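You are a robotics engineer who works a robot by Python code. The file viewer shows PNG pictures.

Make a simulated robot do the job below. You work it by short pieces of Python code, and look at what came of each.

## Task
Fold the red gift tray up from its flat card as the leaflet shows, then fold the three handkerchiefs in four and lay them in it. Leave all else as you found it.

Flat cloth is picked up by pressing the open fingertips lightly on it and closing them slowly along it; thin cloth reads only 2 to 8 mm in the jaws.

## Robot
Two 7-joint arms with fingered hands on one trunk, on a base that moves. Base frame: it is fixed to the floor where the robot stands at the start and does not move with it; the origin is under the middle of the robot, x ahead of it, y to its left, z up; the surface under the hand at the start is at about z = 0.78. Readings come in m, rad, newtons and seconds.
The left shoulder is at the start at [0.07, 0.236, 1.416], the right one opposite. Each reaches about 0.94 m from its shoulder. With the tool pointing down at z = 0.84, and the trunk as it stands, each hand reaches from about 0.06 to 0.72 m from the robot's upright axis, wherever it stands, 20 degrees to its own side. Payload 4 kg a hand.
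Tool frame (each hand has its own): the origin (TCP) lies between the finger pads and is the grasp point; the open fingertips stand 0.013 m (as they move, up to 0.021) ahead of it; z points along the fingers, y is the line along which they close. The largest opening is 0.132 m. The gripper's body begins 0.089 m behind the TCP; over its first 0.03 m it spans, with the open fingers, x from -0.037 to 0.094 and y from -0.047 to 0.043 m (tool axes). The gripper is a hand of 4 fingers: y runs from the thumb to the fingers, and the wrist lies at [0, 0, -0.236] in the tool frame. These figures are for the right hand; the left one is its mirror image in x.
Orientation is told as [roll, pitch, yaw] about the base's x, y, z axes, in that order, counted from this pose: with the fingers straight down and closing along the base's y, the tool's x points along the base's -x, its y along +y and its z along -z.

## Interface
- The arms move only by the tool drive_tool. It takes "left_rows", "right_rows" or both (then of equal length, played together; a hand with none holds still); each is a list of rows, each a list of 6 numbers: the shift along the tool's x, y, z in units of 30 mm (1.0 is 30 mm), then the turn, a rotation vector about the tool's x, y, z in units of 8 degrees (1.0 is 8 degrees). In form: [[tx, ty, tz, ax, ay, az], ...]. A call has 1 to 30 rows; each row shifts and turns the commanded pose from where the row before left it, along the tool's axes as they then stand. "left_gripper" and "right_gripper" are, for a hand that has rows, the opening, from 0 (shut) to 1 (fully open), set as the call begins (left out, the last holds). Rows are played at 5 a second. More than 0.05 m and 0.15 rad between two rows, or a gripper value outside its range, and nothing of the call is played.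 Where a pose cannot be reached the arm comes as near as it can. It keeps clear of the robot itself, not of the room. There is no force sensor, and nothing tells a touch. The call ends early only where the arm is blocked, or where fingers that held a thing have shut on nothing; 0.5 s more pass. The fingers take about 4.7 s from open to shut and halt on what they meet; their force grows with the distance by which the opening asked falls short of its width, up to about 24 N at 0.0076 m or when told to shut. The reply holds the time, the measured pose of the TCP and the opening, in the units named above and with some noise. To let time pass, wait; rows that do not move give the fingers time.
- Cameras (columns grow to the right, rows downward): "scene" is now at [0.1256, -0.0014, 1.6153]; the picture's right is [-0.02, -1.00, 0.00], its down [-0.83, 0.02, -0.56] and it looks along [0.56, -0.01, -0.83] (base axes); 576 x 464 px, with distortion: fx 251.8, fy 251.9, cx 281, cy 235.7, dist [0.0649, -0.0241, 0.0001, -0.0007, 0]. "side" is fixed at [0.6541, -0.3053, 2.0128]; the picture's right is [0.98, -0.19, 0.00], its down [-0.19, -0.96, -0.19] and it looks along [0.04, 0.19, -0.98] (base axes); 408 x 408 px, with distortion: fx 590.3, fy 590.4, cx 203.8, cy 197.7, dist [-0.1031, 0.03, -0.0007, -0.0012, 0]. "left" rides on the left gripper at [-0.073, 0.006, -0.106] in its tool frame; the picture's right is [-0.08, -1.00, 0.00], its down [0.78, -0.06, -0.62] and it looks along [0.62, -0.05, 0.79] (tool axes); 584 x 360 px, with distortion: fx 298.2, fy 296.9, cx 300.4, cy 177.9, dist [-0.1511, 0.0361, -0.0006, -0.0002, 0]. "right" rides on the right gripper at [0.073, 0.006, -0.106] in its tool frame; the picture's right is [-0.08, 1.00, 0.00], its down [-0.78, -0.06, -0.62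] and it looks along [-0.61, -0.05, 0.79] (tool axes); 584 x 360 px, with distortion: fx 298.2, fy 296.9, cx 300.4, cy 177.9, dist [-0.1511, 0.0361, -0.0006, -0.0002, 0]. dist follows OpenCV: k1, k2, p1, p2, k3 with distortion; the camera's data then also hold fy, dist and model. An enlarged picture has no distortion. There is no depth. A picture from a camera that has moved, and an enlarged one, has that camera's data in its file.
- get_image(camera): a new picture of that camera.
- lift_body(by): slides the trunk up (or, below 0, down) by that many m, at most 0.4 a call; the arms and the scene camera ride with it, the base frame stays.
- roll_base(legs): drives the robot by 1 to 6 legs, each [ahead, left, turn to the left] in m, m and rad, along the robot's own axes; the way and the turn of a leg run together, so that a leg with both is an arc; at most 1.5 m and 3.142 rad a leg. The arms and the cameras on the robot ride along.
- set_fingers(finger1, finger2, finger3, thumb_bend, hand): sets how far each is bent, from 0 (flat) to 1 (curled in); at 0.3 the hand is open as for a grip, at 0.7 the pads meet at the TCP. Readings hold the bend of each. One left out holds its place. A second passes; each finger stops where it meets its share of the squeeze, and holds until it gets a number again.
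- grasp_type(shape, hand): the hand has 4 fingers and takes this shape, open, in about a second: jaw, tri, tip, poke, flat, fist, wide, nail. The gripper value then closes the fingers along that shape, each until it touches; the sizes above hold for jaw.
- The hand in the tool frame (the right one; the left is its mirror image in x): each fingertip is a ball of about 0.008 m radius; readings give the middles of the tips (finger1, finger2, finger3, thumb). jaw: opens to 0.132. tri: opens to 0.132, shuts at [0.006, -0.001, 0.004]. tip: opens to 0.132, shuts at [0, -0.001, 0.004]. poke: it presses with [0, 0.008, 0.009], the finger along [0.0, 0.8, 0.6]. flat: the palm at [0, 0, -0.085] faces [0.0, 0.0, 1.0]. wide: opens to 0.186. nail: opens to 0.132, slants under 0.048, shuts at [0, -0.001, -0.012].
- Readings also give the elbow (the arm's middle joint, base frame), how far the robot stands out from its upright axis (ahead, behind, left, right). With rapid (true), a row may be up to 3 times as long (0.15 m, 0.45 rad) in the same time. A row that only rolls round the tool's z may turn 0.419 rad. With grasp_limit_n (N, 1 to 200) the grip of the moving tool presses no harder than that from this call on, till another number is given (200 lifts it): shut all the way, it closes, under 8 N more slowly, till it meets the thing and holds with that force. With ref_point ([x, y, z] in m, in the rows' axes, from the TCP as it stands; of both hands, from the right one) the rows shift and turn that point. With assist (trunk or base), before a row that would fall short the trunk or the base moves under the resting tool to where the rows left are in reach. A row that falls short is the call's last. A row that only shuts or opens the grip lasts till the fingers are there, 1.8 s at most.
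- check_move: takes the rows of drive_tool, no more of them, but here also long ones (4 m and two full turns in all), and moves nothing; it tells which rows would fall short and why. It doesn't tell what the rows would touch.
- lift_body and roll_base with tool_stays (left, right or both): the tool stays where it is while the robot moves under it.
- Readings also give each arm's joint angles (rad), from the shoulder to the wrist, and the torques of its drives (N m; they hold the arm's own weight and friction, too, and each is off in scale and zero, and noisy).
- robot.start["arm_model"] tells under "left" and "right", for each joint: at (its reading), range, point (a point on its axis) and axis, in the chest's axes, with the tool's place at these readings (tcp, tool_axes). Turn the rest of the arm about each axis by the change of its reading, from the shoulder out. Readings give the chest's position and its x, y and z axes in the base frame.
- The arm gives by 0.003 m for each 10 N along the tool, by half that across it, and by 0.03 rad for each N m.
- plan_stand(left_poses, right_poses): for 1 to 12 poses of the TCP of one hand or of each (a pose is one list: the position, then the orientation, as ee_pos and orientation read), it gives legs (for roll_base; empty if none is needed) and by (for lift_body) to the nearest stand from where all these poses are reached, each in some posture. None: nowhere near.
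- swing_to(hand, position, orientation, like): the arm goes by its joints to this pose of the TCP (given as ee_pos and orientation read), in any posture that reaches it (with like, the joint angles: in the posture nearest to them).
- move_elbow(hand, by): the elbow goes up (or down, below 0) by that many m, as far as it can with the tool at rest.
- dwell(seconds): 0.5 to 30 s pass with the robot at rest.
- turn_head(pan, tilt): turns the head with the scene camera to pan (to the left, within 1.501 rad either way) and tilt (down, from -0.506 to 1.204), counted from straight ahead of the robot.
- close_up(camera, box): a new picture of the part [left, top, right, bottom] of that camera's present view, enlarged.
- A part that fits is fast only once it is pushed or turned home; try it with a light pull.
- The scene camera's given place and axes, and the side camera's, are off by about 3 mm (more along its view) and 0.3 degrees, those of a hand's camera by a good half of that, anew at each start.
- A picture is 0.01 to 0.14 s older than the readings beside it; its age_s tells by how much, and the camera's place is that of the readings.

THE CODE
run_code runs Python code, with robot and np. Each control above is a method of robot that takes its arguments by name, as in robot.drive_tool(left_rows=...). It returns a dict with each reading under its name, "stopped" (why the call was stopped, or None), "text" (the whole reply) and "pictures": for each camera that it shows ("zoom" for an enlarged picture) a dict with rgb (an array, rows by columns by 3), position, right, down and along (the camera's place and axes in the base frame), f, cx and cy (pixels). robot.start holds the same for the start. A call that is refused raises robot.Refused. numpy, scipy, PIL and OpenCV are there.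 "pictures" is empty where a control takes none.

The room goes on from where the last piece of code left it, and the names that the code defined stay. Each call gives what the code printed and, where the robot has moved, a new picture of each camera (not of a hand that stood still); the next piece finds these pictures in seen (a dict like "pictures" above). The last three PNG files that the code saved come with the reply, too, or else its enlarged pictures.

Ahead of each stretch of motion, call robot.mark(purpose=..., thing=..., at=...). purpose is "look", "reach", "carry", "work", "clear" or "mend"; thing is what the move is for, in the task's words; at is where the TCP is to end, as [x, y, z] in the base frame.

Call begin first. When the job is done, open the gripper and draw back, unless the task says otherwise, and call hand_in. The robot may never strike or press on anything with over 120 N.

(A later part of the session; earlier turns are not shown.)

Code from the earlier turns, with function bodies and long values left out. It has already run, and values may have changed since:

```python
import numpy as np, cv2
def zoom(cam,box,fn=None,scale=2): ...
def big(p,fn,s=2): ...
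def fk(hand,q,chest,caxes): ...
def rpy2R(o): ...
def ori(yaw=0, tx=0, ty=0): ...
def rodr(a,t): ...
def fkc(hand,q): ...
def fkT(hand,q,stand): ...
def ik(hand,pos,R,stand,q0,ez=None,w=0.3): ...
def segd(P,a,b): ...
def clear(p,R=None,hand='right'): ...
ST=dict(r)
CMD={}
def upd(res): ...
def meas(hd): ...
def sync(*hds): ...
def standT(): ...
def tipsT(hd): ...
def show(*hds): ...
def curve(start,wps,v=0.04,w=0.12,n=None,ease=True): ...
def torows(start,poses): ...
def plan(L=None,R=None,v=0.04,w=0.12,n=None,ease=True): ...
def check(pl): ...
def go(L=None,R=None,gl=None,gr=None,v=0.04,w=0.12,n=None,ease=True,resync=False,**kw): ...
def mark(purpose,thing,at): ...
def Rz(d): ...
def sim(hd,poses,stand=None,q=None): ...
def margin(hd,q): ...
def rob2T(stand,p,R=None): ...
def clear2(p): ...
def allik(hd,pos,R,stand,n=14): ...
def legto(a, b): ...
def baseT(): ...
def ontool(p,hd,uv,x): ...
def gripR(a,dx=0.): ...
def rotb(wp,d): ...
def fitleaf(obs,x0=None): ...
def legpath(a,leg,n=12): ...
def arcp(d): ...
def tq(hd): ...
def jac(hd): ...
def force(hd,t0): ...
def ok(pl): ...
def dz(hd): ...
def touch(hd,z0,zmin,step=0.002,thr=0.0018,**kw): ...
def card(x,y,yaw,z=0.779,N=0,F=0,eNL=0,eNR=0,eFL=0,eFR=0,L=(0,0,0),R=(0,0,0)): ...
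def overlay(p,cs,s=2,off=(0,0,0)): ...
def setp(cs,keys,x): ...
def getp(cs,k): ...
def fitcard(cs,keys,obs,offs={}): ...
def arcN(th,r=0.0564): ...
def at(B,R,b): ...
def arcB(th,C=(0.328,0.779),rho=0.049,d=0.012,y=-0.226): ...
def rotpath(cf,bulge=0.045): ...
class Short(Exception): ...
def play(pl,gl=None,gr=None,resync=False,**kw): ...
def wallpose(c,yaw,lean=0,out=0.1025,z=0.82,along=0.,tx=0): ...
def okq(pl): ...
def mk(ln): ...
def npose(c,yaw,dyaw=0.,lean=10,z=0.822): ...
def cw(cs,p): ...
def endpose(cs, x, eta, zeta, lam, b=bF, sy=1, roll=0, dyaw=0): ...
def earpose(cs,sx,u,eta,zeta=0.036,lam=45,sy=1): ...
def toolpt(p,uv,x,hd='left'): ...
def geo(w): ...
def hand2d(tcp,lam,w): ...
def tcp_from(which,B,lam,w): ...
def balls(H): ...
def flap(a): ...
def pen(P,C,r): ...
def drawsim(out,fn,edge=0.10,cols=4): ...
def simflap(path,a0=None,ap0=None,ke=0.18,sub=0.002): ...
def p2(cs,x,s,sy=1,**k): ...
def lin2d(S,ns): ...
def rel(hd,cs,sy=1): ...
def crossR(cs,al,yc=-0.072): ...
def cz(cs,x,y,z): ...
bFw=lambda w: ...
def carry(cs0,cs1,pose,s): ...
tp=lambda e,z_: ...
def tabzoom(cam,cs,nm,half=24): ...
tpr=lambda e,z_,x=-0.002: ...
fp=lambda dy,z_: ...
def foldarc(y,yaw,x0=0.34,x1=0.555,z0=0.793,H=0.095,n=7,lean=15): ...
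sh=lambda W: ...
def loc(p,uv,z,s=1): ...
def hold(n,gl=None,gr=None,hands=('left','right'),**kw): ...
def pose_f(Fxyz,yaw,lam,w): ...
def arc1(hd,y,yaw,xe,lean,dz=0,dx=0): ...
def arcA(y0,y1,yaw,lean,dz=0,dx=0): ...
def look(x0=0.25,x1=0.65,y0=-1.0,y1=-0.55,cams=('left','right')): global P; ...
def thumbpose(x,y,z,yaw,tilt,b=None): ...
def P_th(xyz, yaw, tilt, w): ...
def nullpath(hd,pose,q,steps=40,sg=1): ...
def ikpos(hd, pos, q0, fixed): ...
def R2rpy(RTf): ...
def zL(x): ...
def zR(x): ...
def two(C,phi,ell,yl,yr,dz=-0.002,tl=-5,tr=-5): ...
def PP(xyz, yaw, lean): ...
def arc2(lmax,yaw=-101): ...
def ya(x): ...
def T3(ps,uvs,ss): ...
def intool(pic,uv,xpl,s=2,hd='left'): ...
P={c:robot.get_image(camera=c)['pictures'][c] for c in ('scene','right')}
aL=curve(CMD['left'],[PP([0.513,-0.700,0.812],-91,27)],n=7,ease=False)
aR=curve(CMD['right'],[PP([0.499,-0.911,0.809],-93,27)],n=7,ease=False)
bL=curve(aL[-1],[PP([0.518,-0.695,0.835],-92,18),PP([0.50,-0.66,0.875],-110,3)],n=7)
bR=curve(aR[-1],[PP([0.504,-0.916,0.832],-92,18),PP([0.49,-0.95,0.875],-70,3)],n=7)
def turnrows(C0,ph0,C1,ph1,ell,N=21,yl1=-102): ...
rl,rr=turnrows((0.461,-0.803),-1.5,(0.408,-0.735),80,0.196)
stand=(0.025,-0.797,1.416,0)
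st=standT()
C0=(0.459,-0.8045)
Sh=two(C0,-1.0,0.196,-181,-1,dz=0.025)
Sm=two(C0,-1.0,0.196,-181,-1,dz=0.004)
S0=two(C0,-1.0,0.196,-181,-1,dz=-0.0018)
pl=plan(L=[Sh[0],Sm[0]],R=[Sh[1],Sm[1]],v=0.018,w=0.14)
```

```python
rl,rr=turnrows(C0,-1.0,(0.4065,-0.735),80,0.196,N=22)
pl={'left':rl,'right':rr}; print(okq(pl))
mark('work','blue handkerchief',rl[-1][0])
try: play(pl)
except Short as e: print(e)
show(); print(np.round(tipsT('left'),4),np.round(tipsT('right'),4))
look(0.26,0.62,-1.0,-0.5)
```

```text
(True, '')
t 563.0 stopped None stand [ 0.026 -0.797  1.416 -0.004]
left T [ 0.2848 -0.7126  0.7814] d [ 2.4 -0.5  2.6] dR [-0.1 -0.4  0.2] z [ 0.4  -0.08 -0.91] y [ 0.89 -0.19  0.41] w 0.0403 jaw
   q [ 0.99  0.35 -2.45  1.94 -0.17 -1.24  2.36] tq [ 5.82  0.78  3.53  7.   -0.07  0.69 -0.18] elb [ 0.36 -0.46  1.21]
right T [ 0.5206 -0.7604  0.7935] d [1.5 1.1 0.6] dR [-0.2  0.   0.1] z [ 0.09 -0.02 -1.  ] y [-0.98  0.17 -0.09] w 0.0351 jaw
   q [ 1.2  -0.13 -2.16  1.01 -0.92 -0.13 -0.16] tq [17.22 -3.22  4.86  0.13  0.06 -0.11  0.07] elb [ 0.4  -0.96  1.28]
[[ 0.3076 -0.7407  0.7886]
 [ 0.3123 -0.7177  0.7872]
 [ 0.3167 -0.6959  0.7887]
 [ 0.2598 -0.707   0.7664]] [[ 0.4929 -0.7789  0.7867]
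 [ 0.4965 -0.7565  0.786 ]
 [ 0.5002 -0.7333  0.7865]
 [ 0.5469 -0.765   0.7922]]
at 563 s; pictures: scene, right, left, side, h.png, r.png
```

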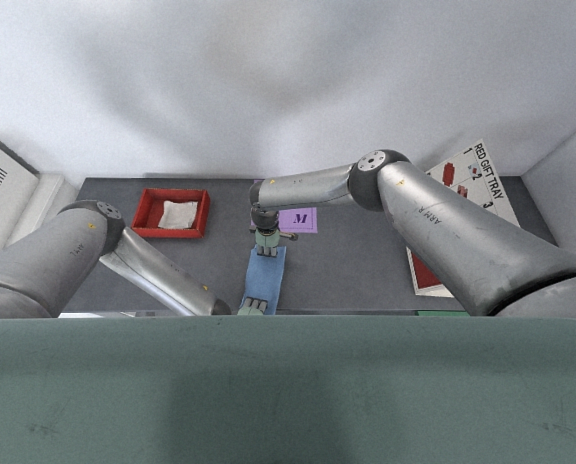

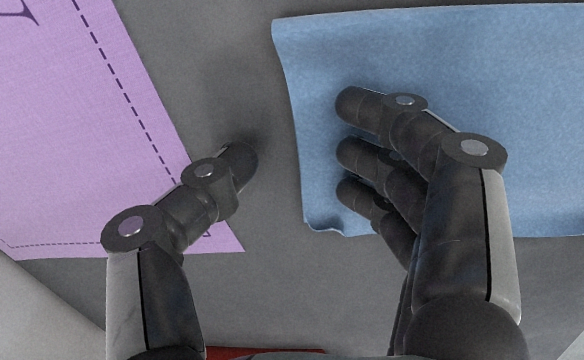

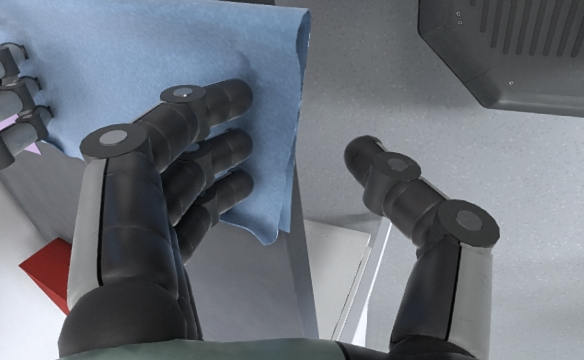

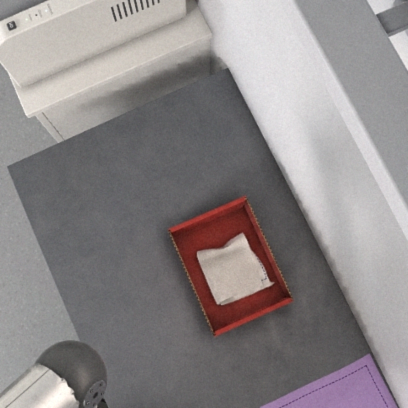

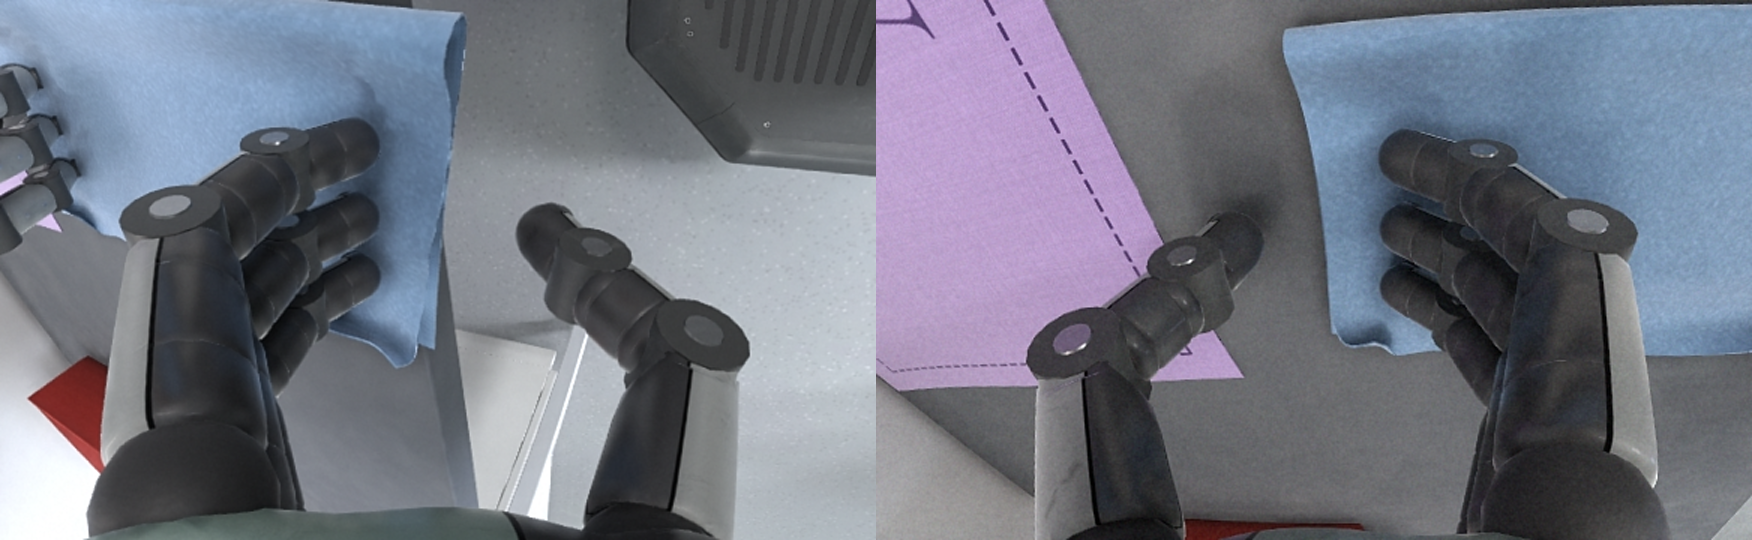

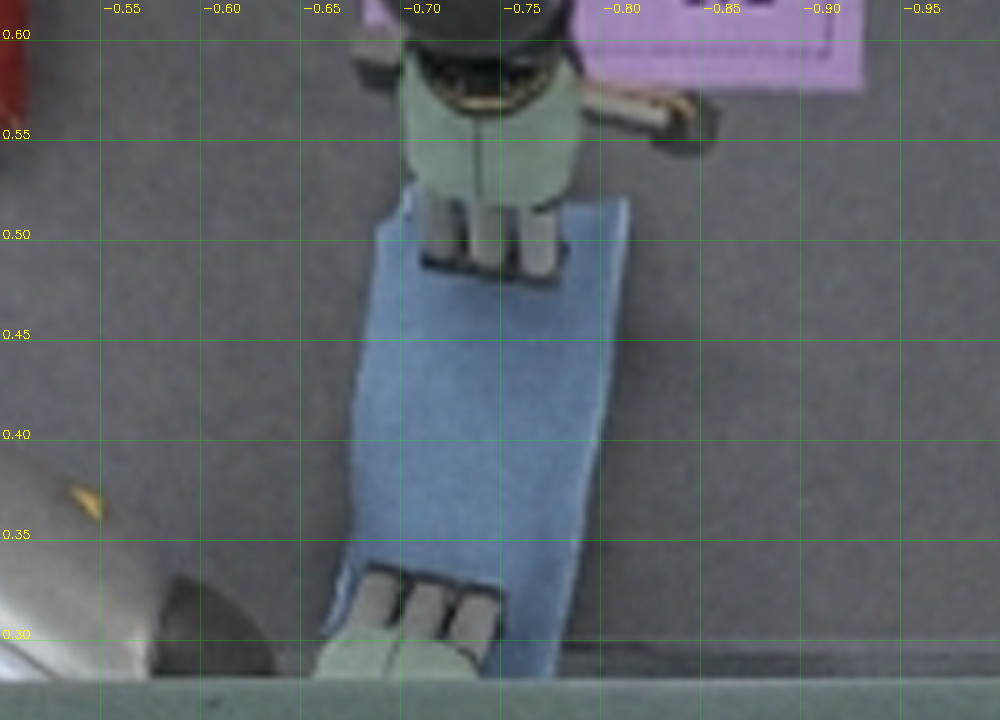

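```python
yF=-0.7178
rows=[pose_f([0.309-0.004*u,yF+0.001*u,0.7860+0.0038*u],-102,24,0.04*(1-u)) for u in np.linspace(0,1,8)[1:]]
rows+=[rows[-1]]*2
mark('work','blue handkerchief',rows[-1][0])
try: play({'left':rows},gl=0,grasp_limit_n=14)
except Short as e: print(e)
show('left'); print(np.round(tipsT('left'),4),ST['left_bend'])
p1=robot.get_image(camera='left')['pictures']['left']; big(p1,'l.png',2)
```

```text
t 565.3 stopped None stand [ 0.026 -0.796  1.416 -0.004]
left T [ 0.298  -0.7153  0.7922] d [ 1.7 -0.3  0.9] dR [-0.1  0.   0.1] z [ 0.4  -0.09 -0.91] y [ 0.89 -0.19  0.41] w 0.0 jaw
   q [ 0.98  0.41 -2.36  1.97 -0.25 -1.22  2.34] tq [ 6.53  0.13  4.25  7.15  0.21  0.29 -0.17] elb [ 0.35 -0.44  1.22]
[[ 0.2975 -0.7382  0.7887]
 [ 0.3081 -0.7171  0.7888]
 [ 0.3066 -0.6945  0.7887]
 [ 0.2917 -0.7135  0.7845]] [0.72, 0.69, 0.72, 0.7]
at 566 s; pictures: scene, left, side, l.png
```

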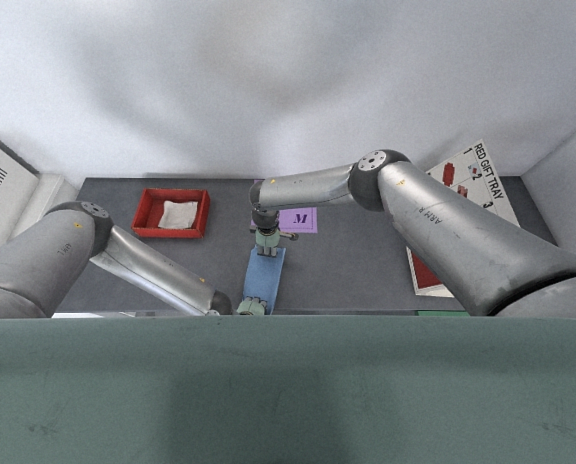

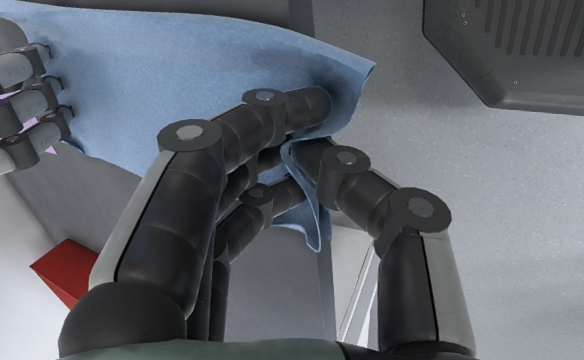

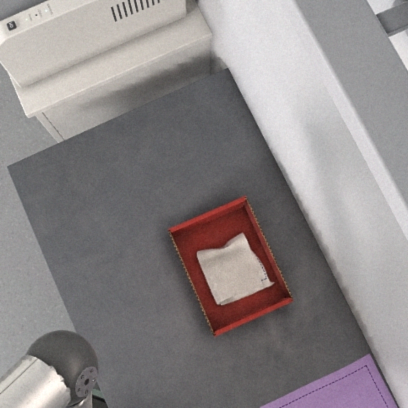

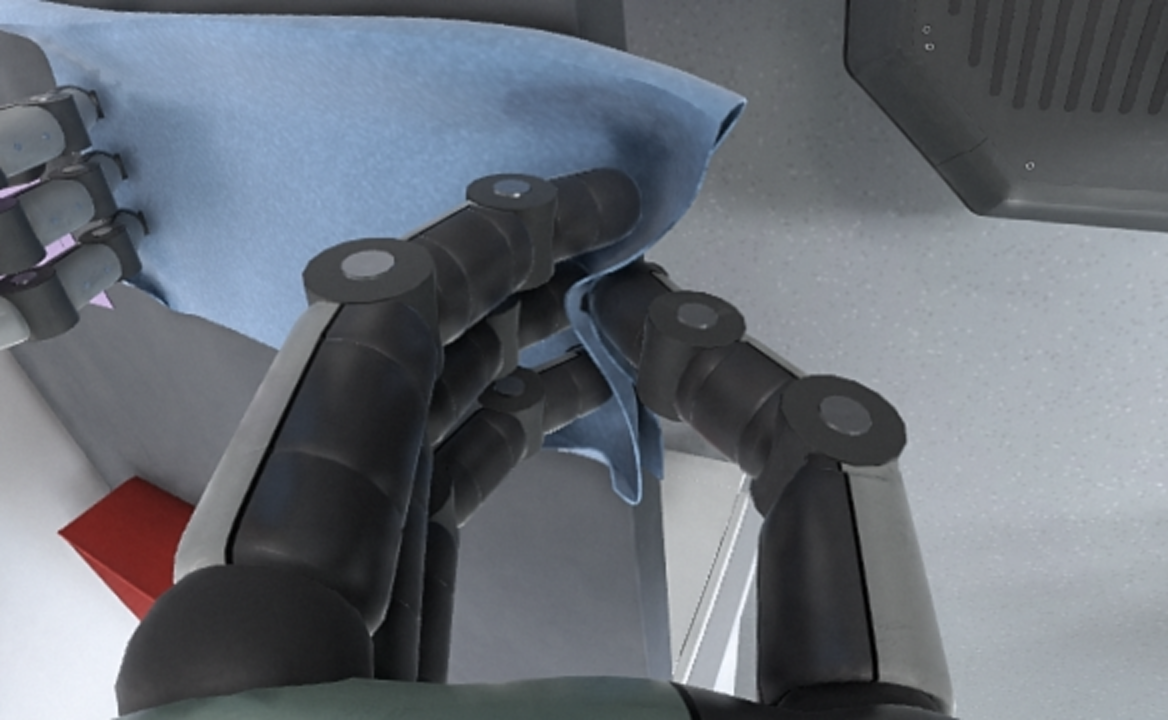

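```python
def ya(x): return -0.7155-0.0375*(x-0.298)/0.229
try: go(L=[PP([0.302,ya(0.302),0.806],-102,-22)],n=3,ease=False)
except Short as e: print(e)
upd(robot.set_fingers(finger1=0.66,finger3=0.66,hand='left')); print(ST['left_bend'])
p1=robot.get_image(camera='left')['pictures']['left']; big(p1,'l.png',2)
WL=[PP([0.311,ya(0.311),0.838],-103,-16),PP([0.342,ya(0.342),0.870],-103,-5),PP([0.392,ya(0.392),0.886],-103,8),PP([0.425,ya(0.425),0.885],-102,16)]
cr=CMD['right']
WR=[(cr[0]+[0,0,0.025],cr[1]),(np.array([0.535,-0.83,0.86]),ori(50)),(np.array([0.52,-0.93,0.89]),ori(5)),(np.array([0.50,-0.98,0.90]),ori(-25))]
pl=plan(L=WL,R=WR,v=0.022,w=0.14); print(len(pl['left']),okq(pl))
```

```text
[0.68, 0.67, 0.67, 0.7]
16 (True, '')
at 568 s; pictures: scene, left, side, l.png
```

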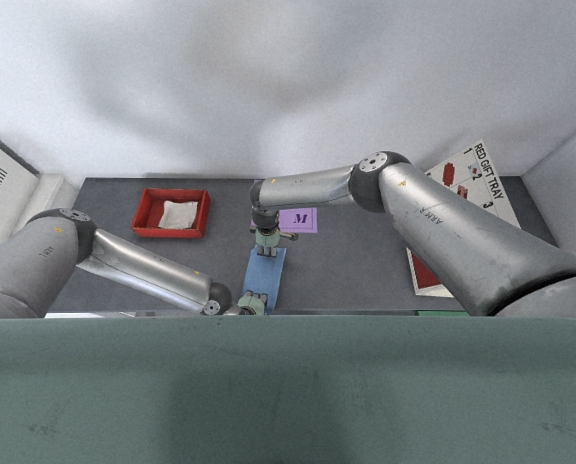

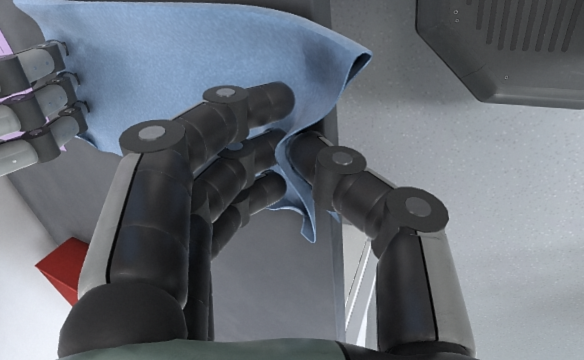

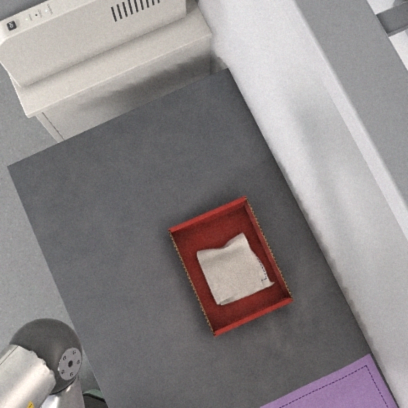

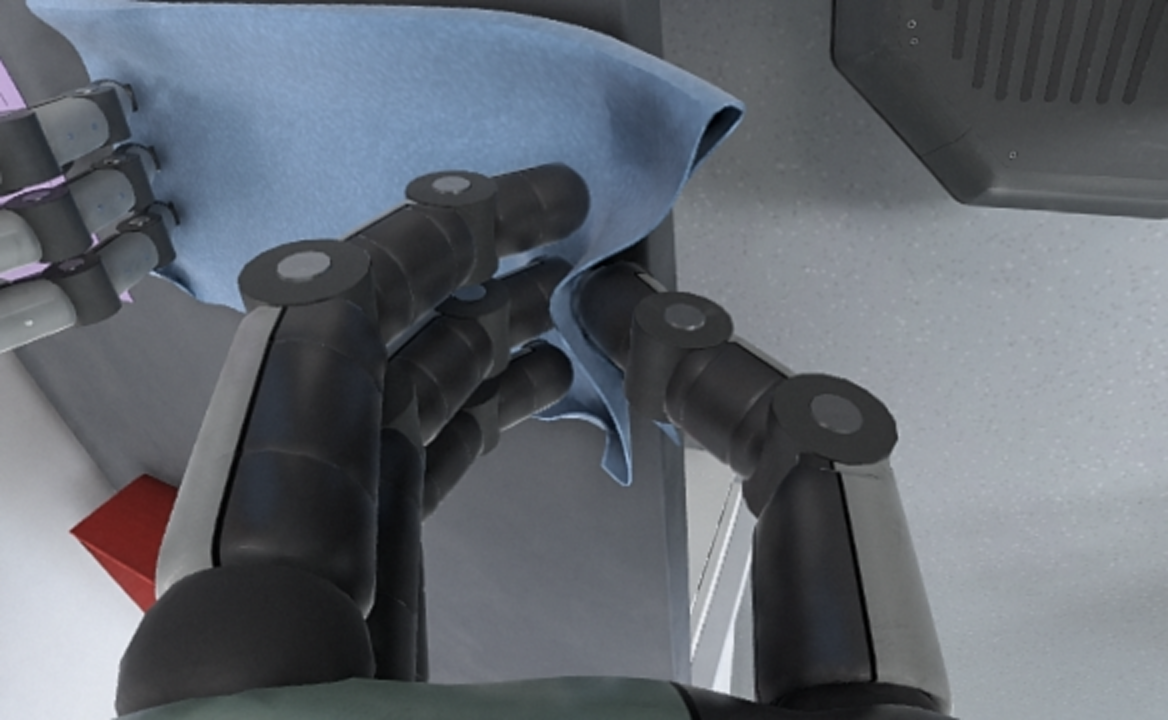

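```python
mark('work','blue handkerchief',(0.425,ya(0.425),0.885))
try: play(pl)
except Short as e: print(e)
show(); print(ST['left_bend'])
look(0.26,0.62,-1.0,-0.5,cams=('left',)); zs=zoom('scene',(205,215,325,325),'z.png',2)
```

```text
t 572.4 stopped None stand [ 0.028 -0.798  1.416 -0.004]
left T [ 0.4282 -0.7379  0.8881] d [ 1.  -1.2 -1. ] dR [-0.2 -0.1 -0.1] z [-0.27  0.05 -0.96] y [ 0.94 -0.2  -0.27] w 0.0148 fingers
   q [ 1.18  0.25 -1.74  1.44 -1.41 -0.1   2.56] tq [13.38 -0.69 10.41  3.5  -0.33  0.3  -0.15] elb [ 0.41 -0.51  1.28]
right T [ 0.5017 -0.9795  0.8996] d [ 1.7  0.5 -0.4] dR [0.  0.  0.3] z [ 0.  0. -1.] y [0.42 0.91 0.  ] w 0.0354 jaw
   q [ 1.2   0.63 -1.68  1.65 -1.25 -0.33  1.41] tq [18.4   1.    7.84  1.76 -0.04 -0.04  0.06] elb [ 0.37 -1.21  1.3 ]
[0.66, 0.67, 0.66, 0.7]
at 572 s; pictures: scene, right, left, side, h.png, r.png, z.png
```

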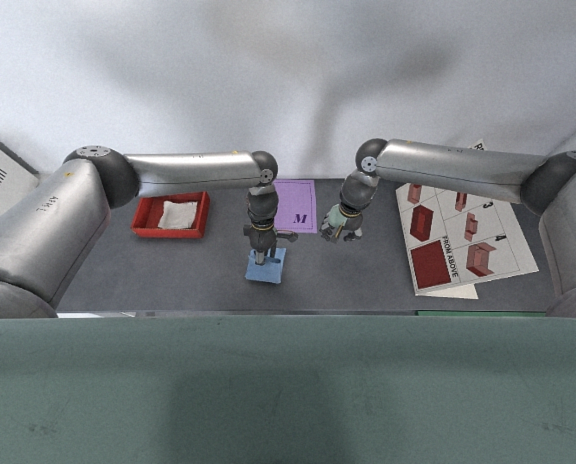

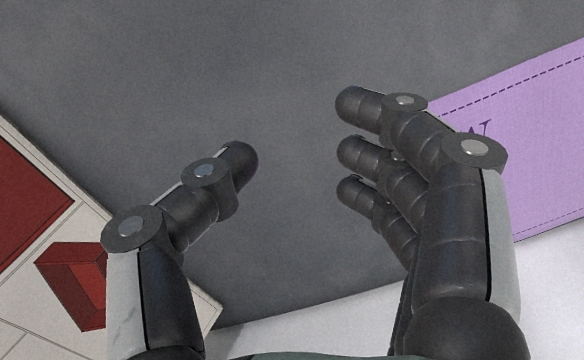

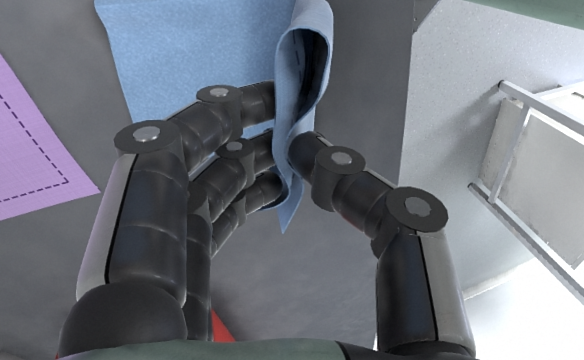

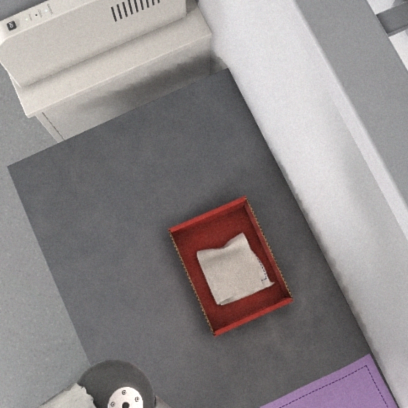

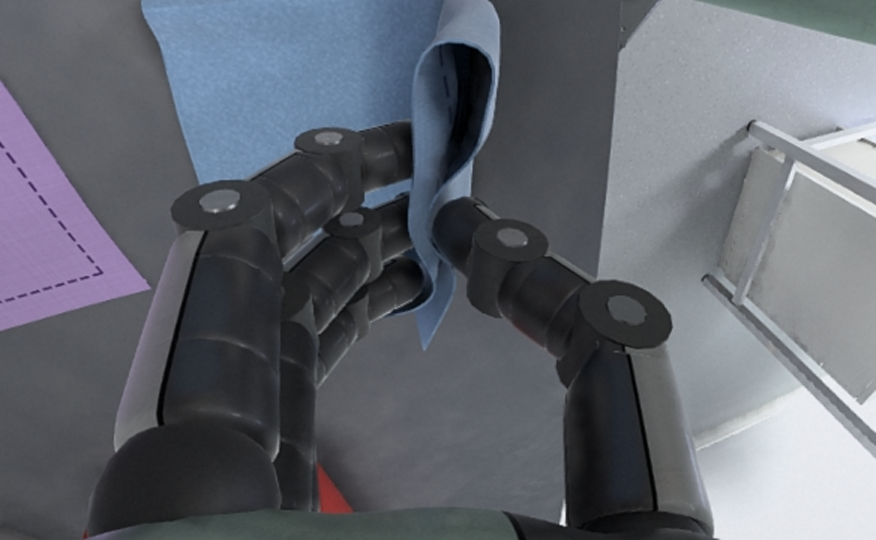

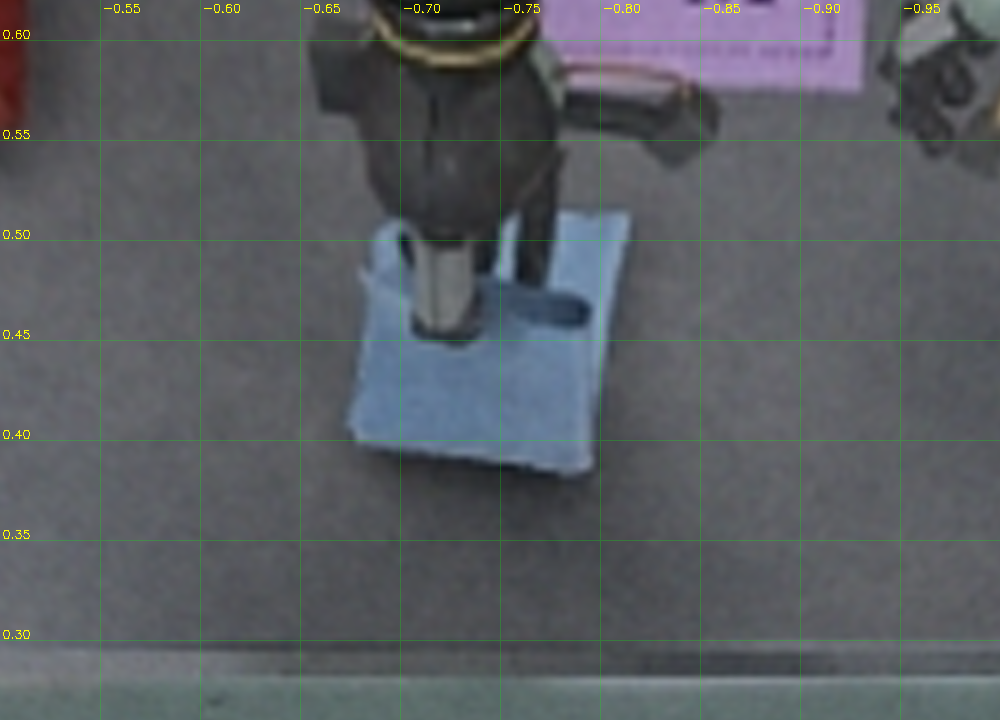

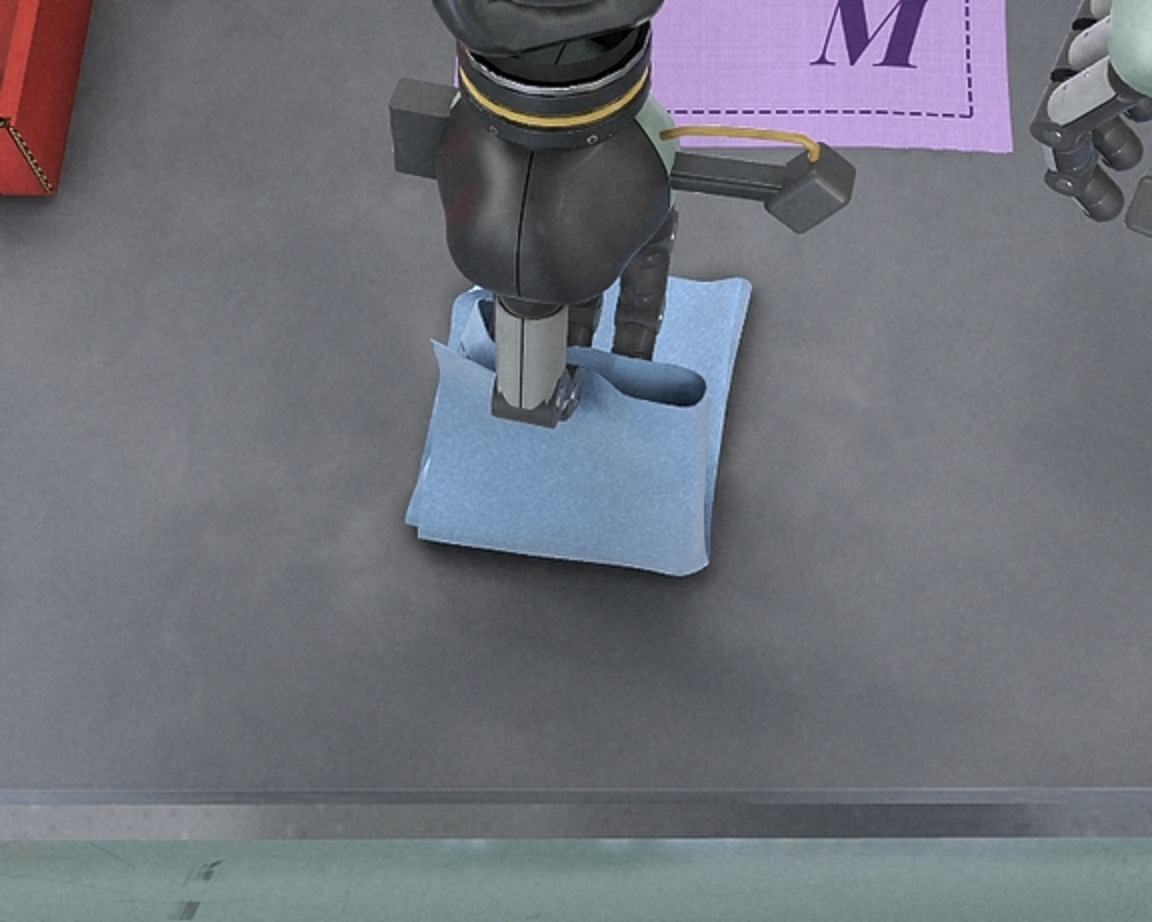

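```python
for uv in ((143,10),(165,60),(197,178)): print(np.round(loc(P['left'],uv,0.783,1.5),4))
st=standT()
r=upd(robot.roll_base(legs=[legto((st[0],st[1],st[3]),(0.11,-0.80,0.0))],tool_stays='left')); print(r['stopped']); sync()
show()
look(0.3,0.62,-1.0,-0.5,cams=('left',))
```

```text
[ 0.5137 -0.806   0.783 ]
[ 0.514  -0.7863  0.783 ]
[ 0.5241 -0.733   0.783 ]
None
t 574.8 stopped None stand [ 0.108 -0.799  1.417  0.005]
left T [ 0.4275 -0.7367  0.8885] d [0. 0. 0.] dR [0. 0. 0.] z [-0.27  0.05 -0.96] y [ 0.94 -0.2  -0.27] w 0.0148 fingers
   q [ 1.11  0.32 -1.74  1.72 -1.43 -0.22  2.78] tq [11.21 -1.49  9.96  4.41 -0.21  0.4  -0.25] elb [ 0.47 -0.48  1.26]
right T [ 0.5837 -0.9767  0.9   ] d [0. 0. 0.] dR [0. 0. 0.] z [ 0.  0. -1.] y [0.41 0.91 0.  ] w 0.0354 jaw
   q [ 1.2   0.63 -1.68  1.65 -1.25 -0.33  1.42] tq [17.94  0.97  7.68  1.75  0.17  0.03 -0.02] elb [ 0.45 -1.21  1.3 ]
at 575 s; pictures: scene, right, side, h.png, r.png
```

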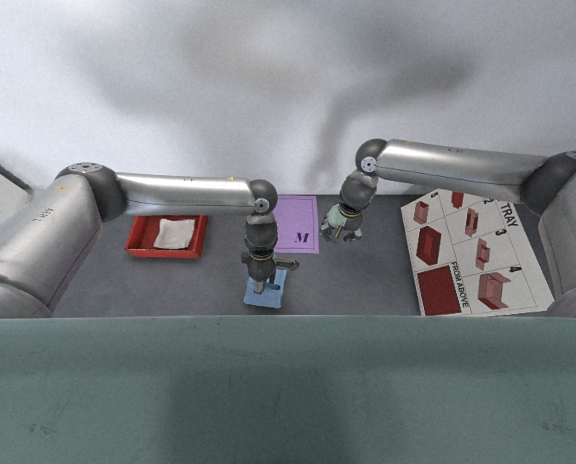

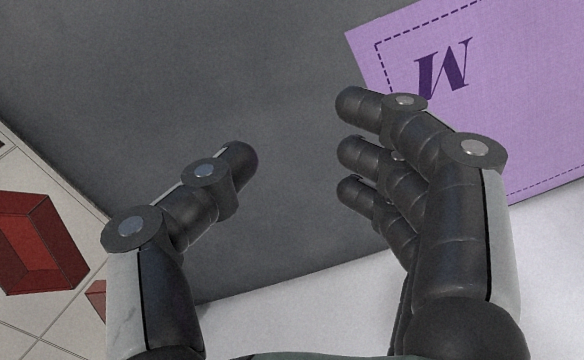

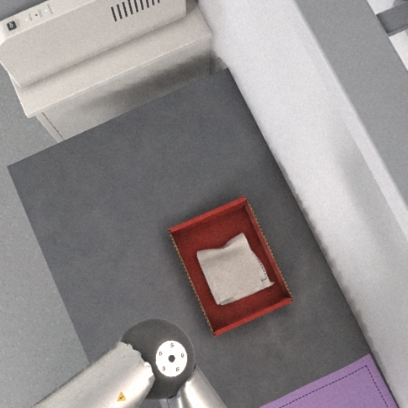

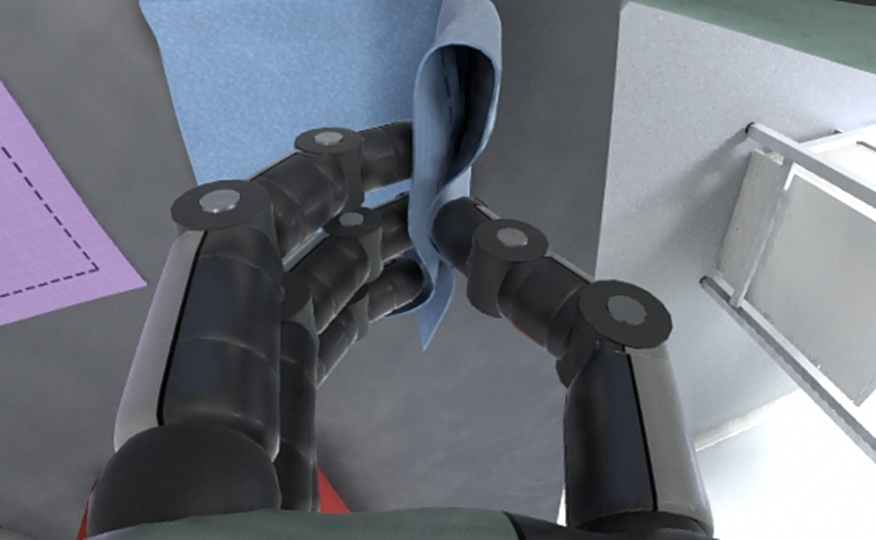

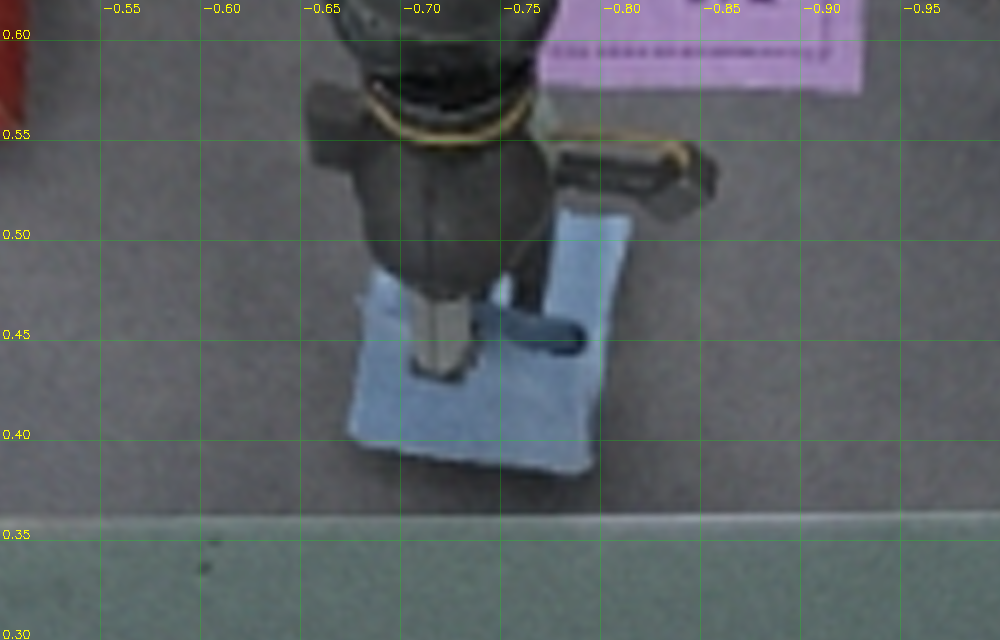

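```python
for lm in (36,33,30):
    WL=[PP([0.451,ya(0.451),0.861],-101,0.62*lm),PP([0.478,ya(0.478),0.834],-101,0.85*lm),PP([0.501,ya(0.501)-0.001,0.810],-100,lm)]
    pl=plan(L=WL,v=0.013,w=0.08); o=okq(pl); print(lm,o)
    if o[0]: break
mark('work','blue handkerchief',WL[-1][0])
try: play(pl)
except Short as e: print(e)
show('left'); print(ST['left_bend'],np.round(tipsT('left'),4))
look(0.3,0.62,-1.0,-0.5,cams=('left',)); zs=zoom('scene',(225,245,315,320),'z.png',2)
```

```text
36 (False, 'left hand would fall short: row 10 (row 10: joint 3 at its end (1 is at the shoulder); short by 0.003 m and 0.')
33 (True, '')
t 577.9 stopped None stand [ 0.109 -0.8    1.417  0.005]
left T [ 0.5048 -0.7495  0.8135] d [0.6 0.8 0.3] dR [-0.  -0.1  0.2] z [-0.54  0.09 -0.84] y [ 0.83 -0.14 -0.54] w 0.0145 fingers
   q [ 1.12 -0.22 -2.26  0.57 -1.33  0.58  2.23] tq [14.39 -3.4   4.92 -2.13 -0.86  0.34 -0.05] elb [ 0.46 -0.66  1.25]
[0.66, 0.67, 0.66, 0.7] [[ 0.5114 -0.7739  0.8008]
 [ 0.5092 -0.7502  0.801 ]
 [ 0.5184 -0.7281  0.8005]
 [ 0.5    -0.7485  0.8134]]
at 578 s; pictures: scene, left, side, h.png, r.png, z.png
```

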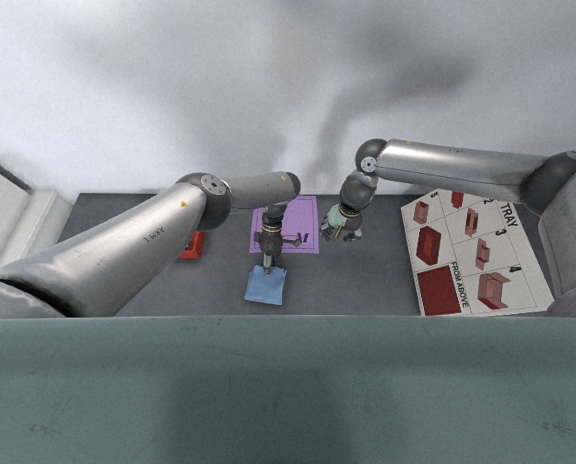

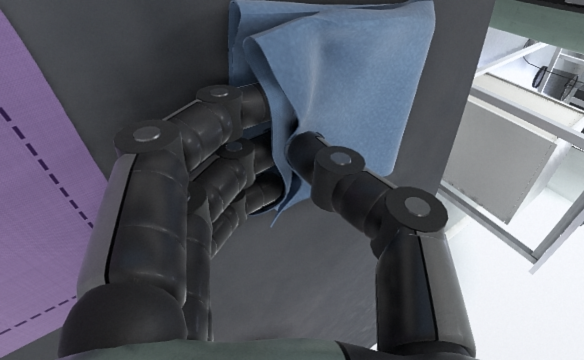

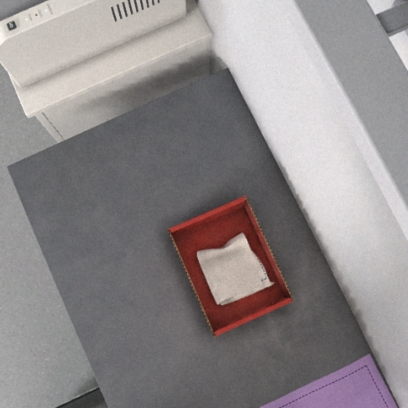

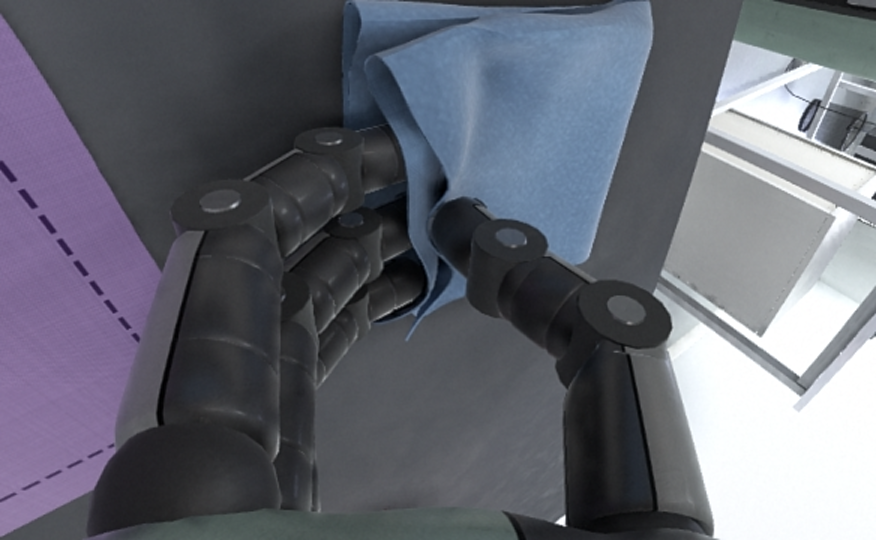

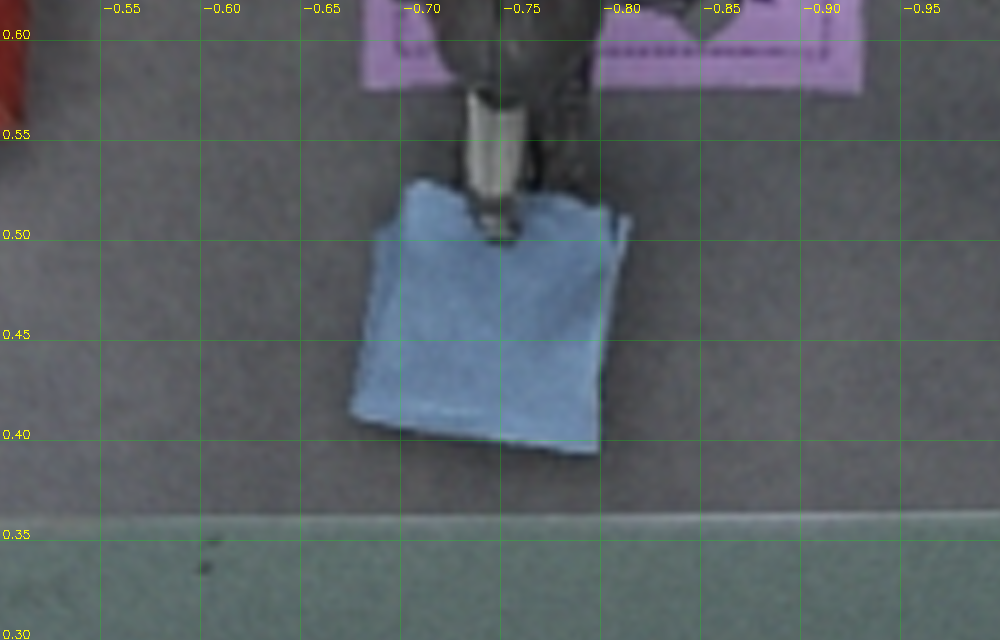

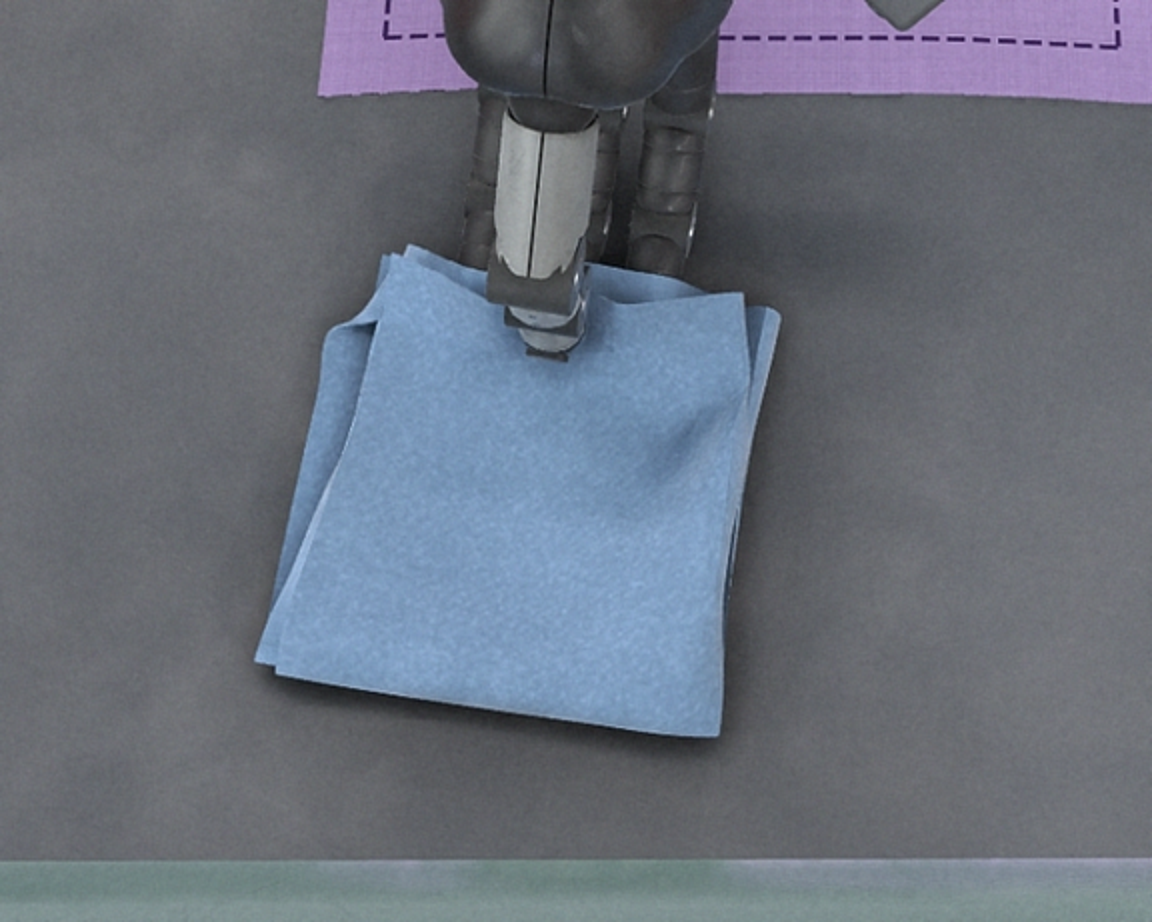

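```python
a=curve(CMD['left'],[PP([0.516,-0.7525,0.815],-100,25)],n=7,ease=False)
b=curve(a[-1],[PP([0.521,-0.753,0.837],-101,17),PP([0.48,-0.742,0.875],-102,3)],v=0.02,w=0.1)
pl={'left':a+b}; print(okq(pl))
mark('clear','blue handkerchief',b[-1][0])
try: play(pl,gl=0.05/0.132)
except Short as e: print(e)
show('left')
look(0.3,0.62,-1.0,-0.5,cams=('left',)); zs=zoom('scene',(225,245,315,320),'z.png',2)
```

```text
(True, '')
t 581.6 stopped None stand [ 0.109 -0.8    1.417  0.005]
left T [ 0.4817 -0.7422  0.8794] d [ 0.5  0.1 -0. ] dR [ 0.2 -0.1 -0.1] z [-0.05  0.01 -1.  ] y [ 0.98 -0.21 -0.05] w 0.0496 jaw
   q [ 1.3   0.29 -1.99  1.77 -1.15 -0.3   2.82] tq [12.41 -0.31 10.7   3.03 -0.05  0.17  0.  ] elb [ 0.5  -0.49  1.31]
at 582 s; pictures: scene, left, side, h.png, r.png, z.png
```

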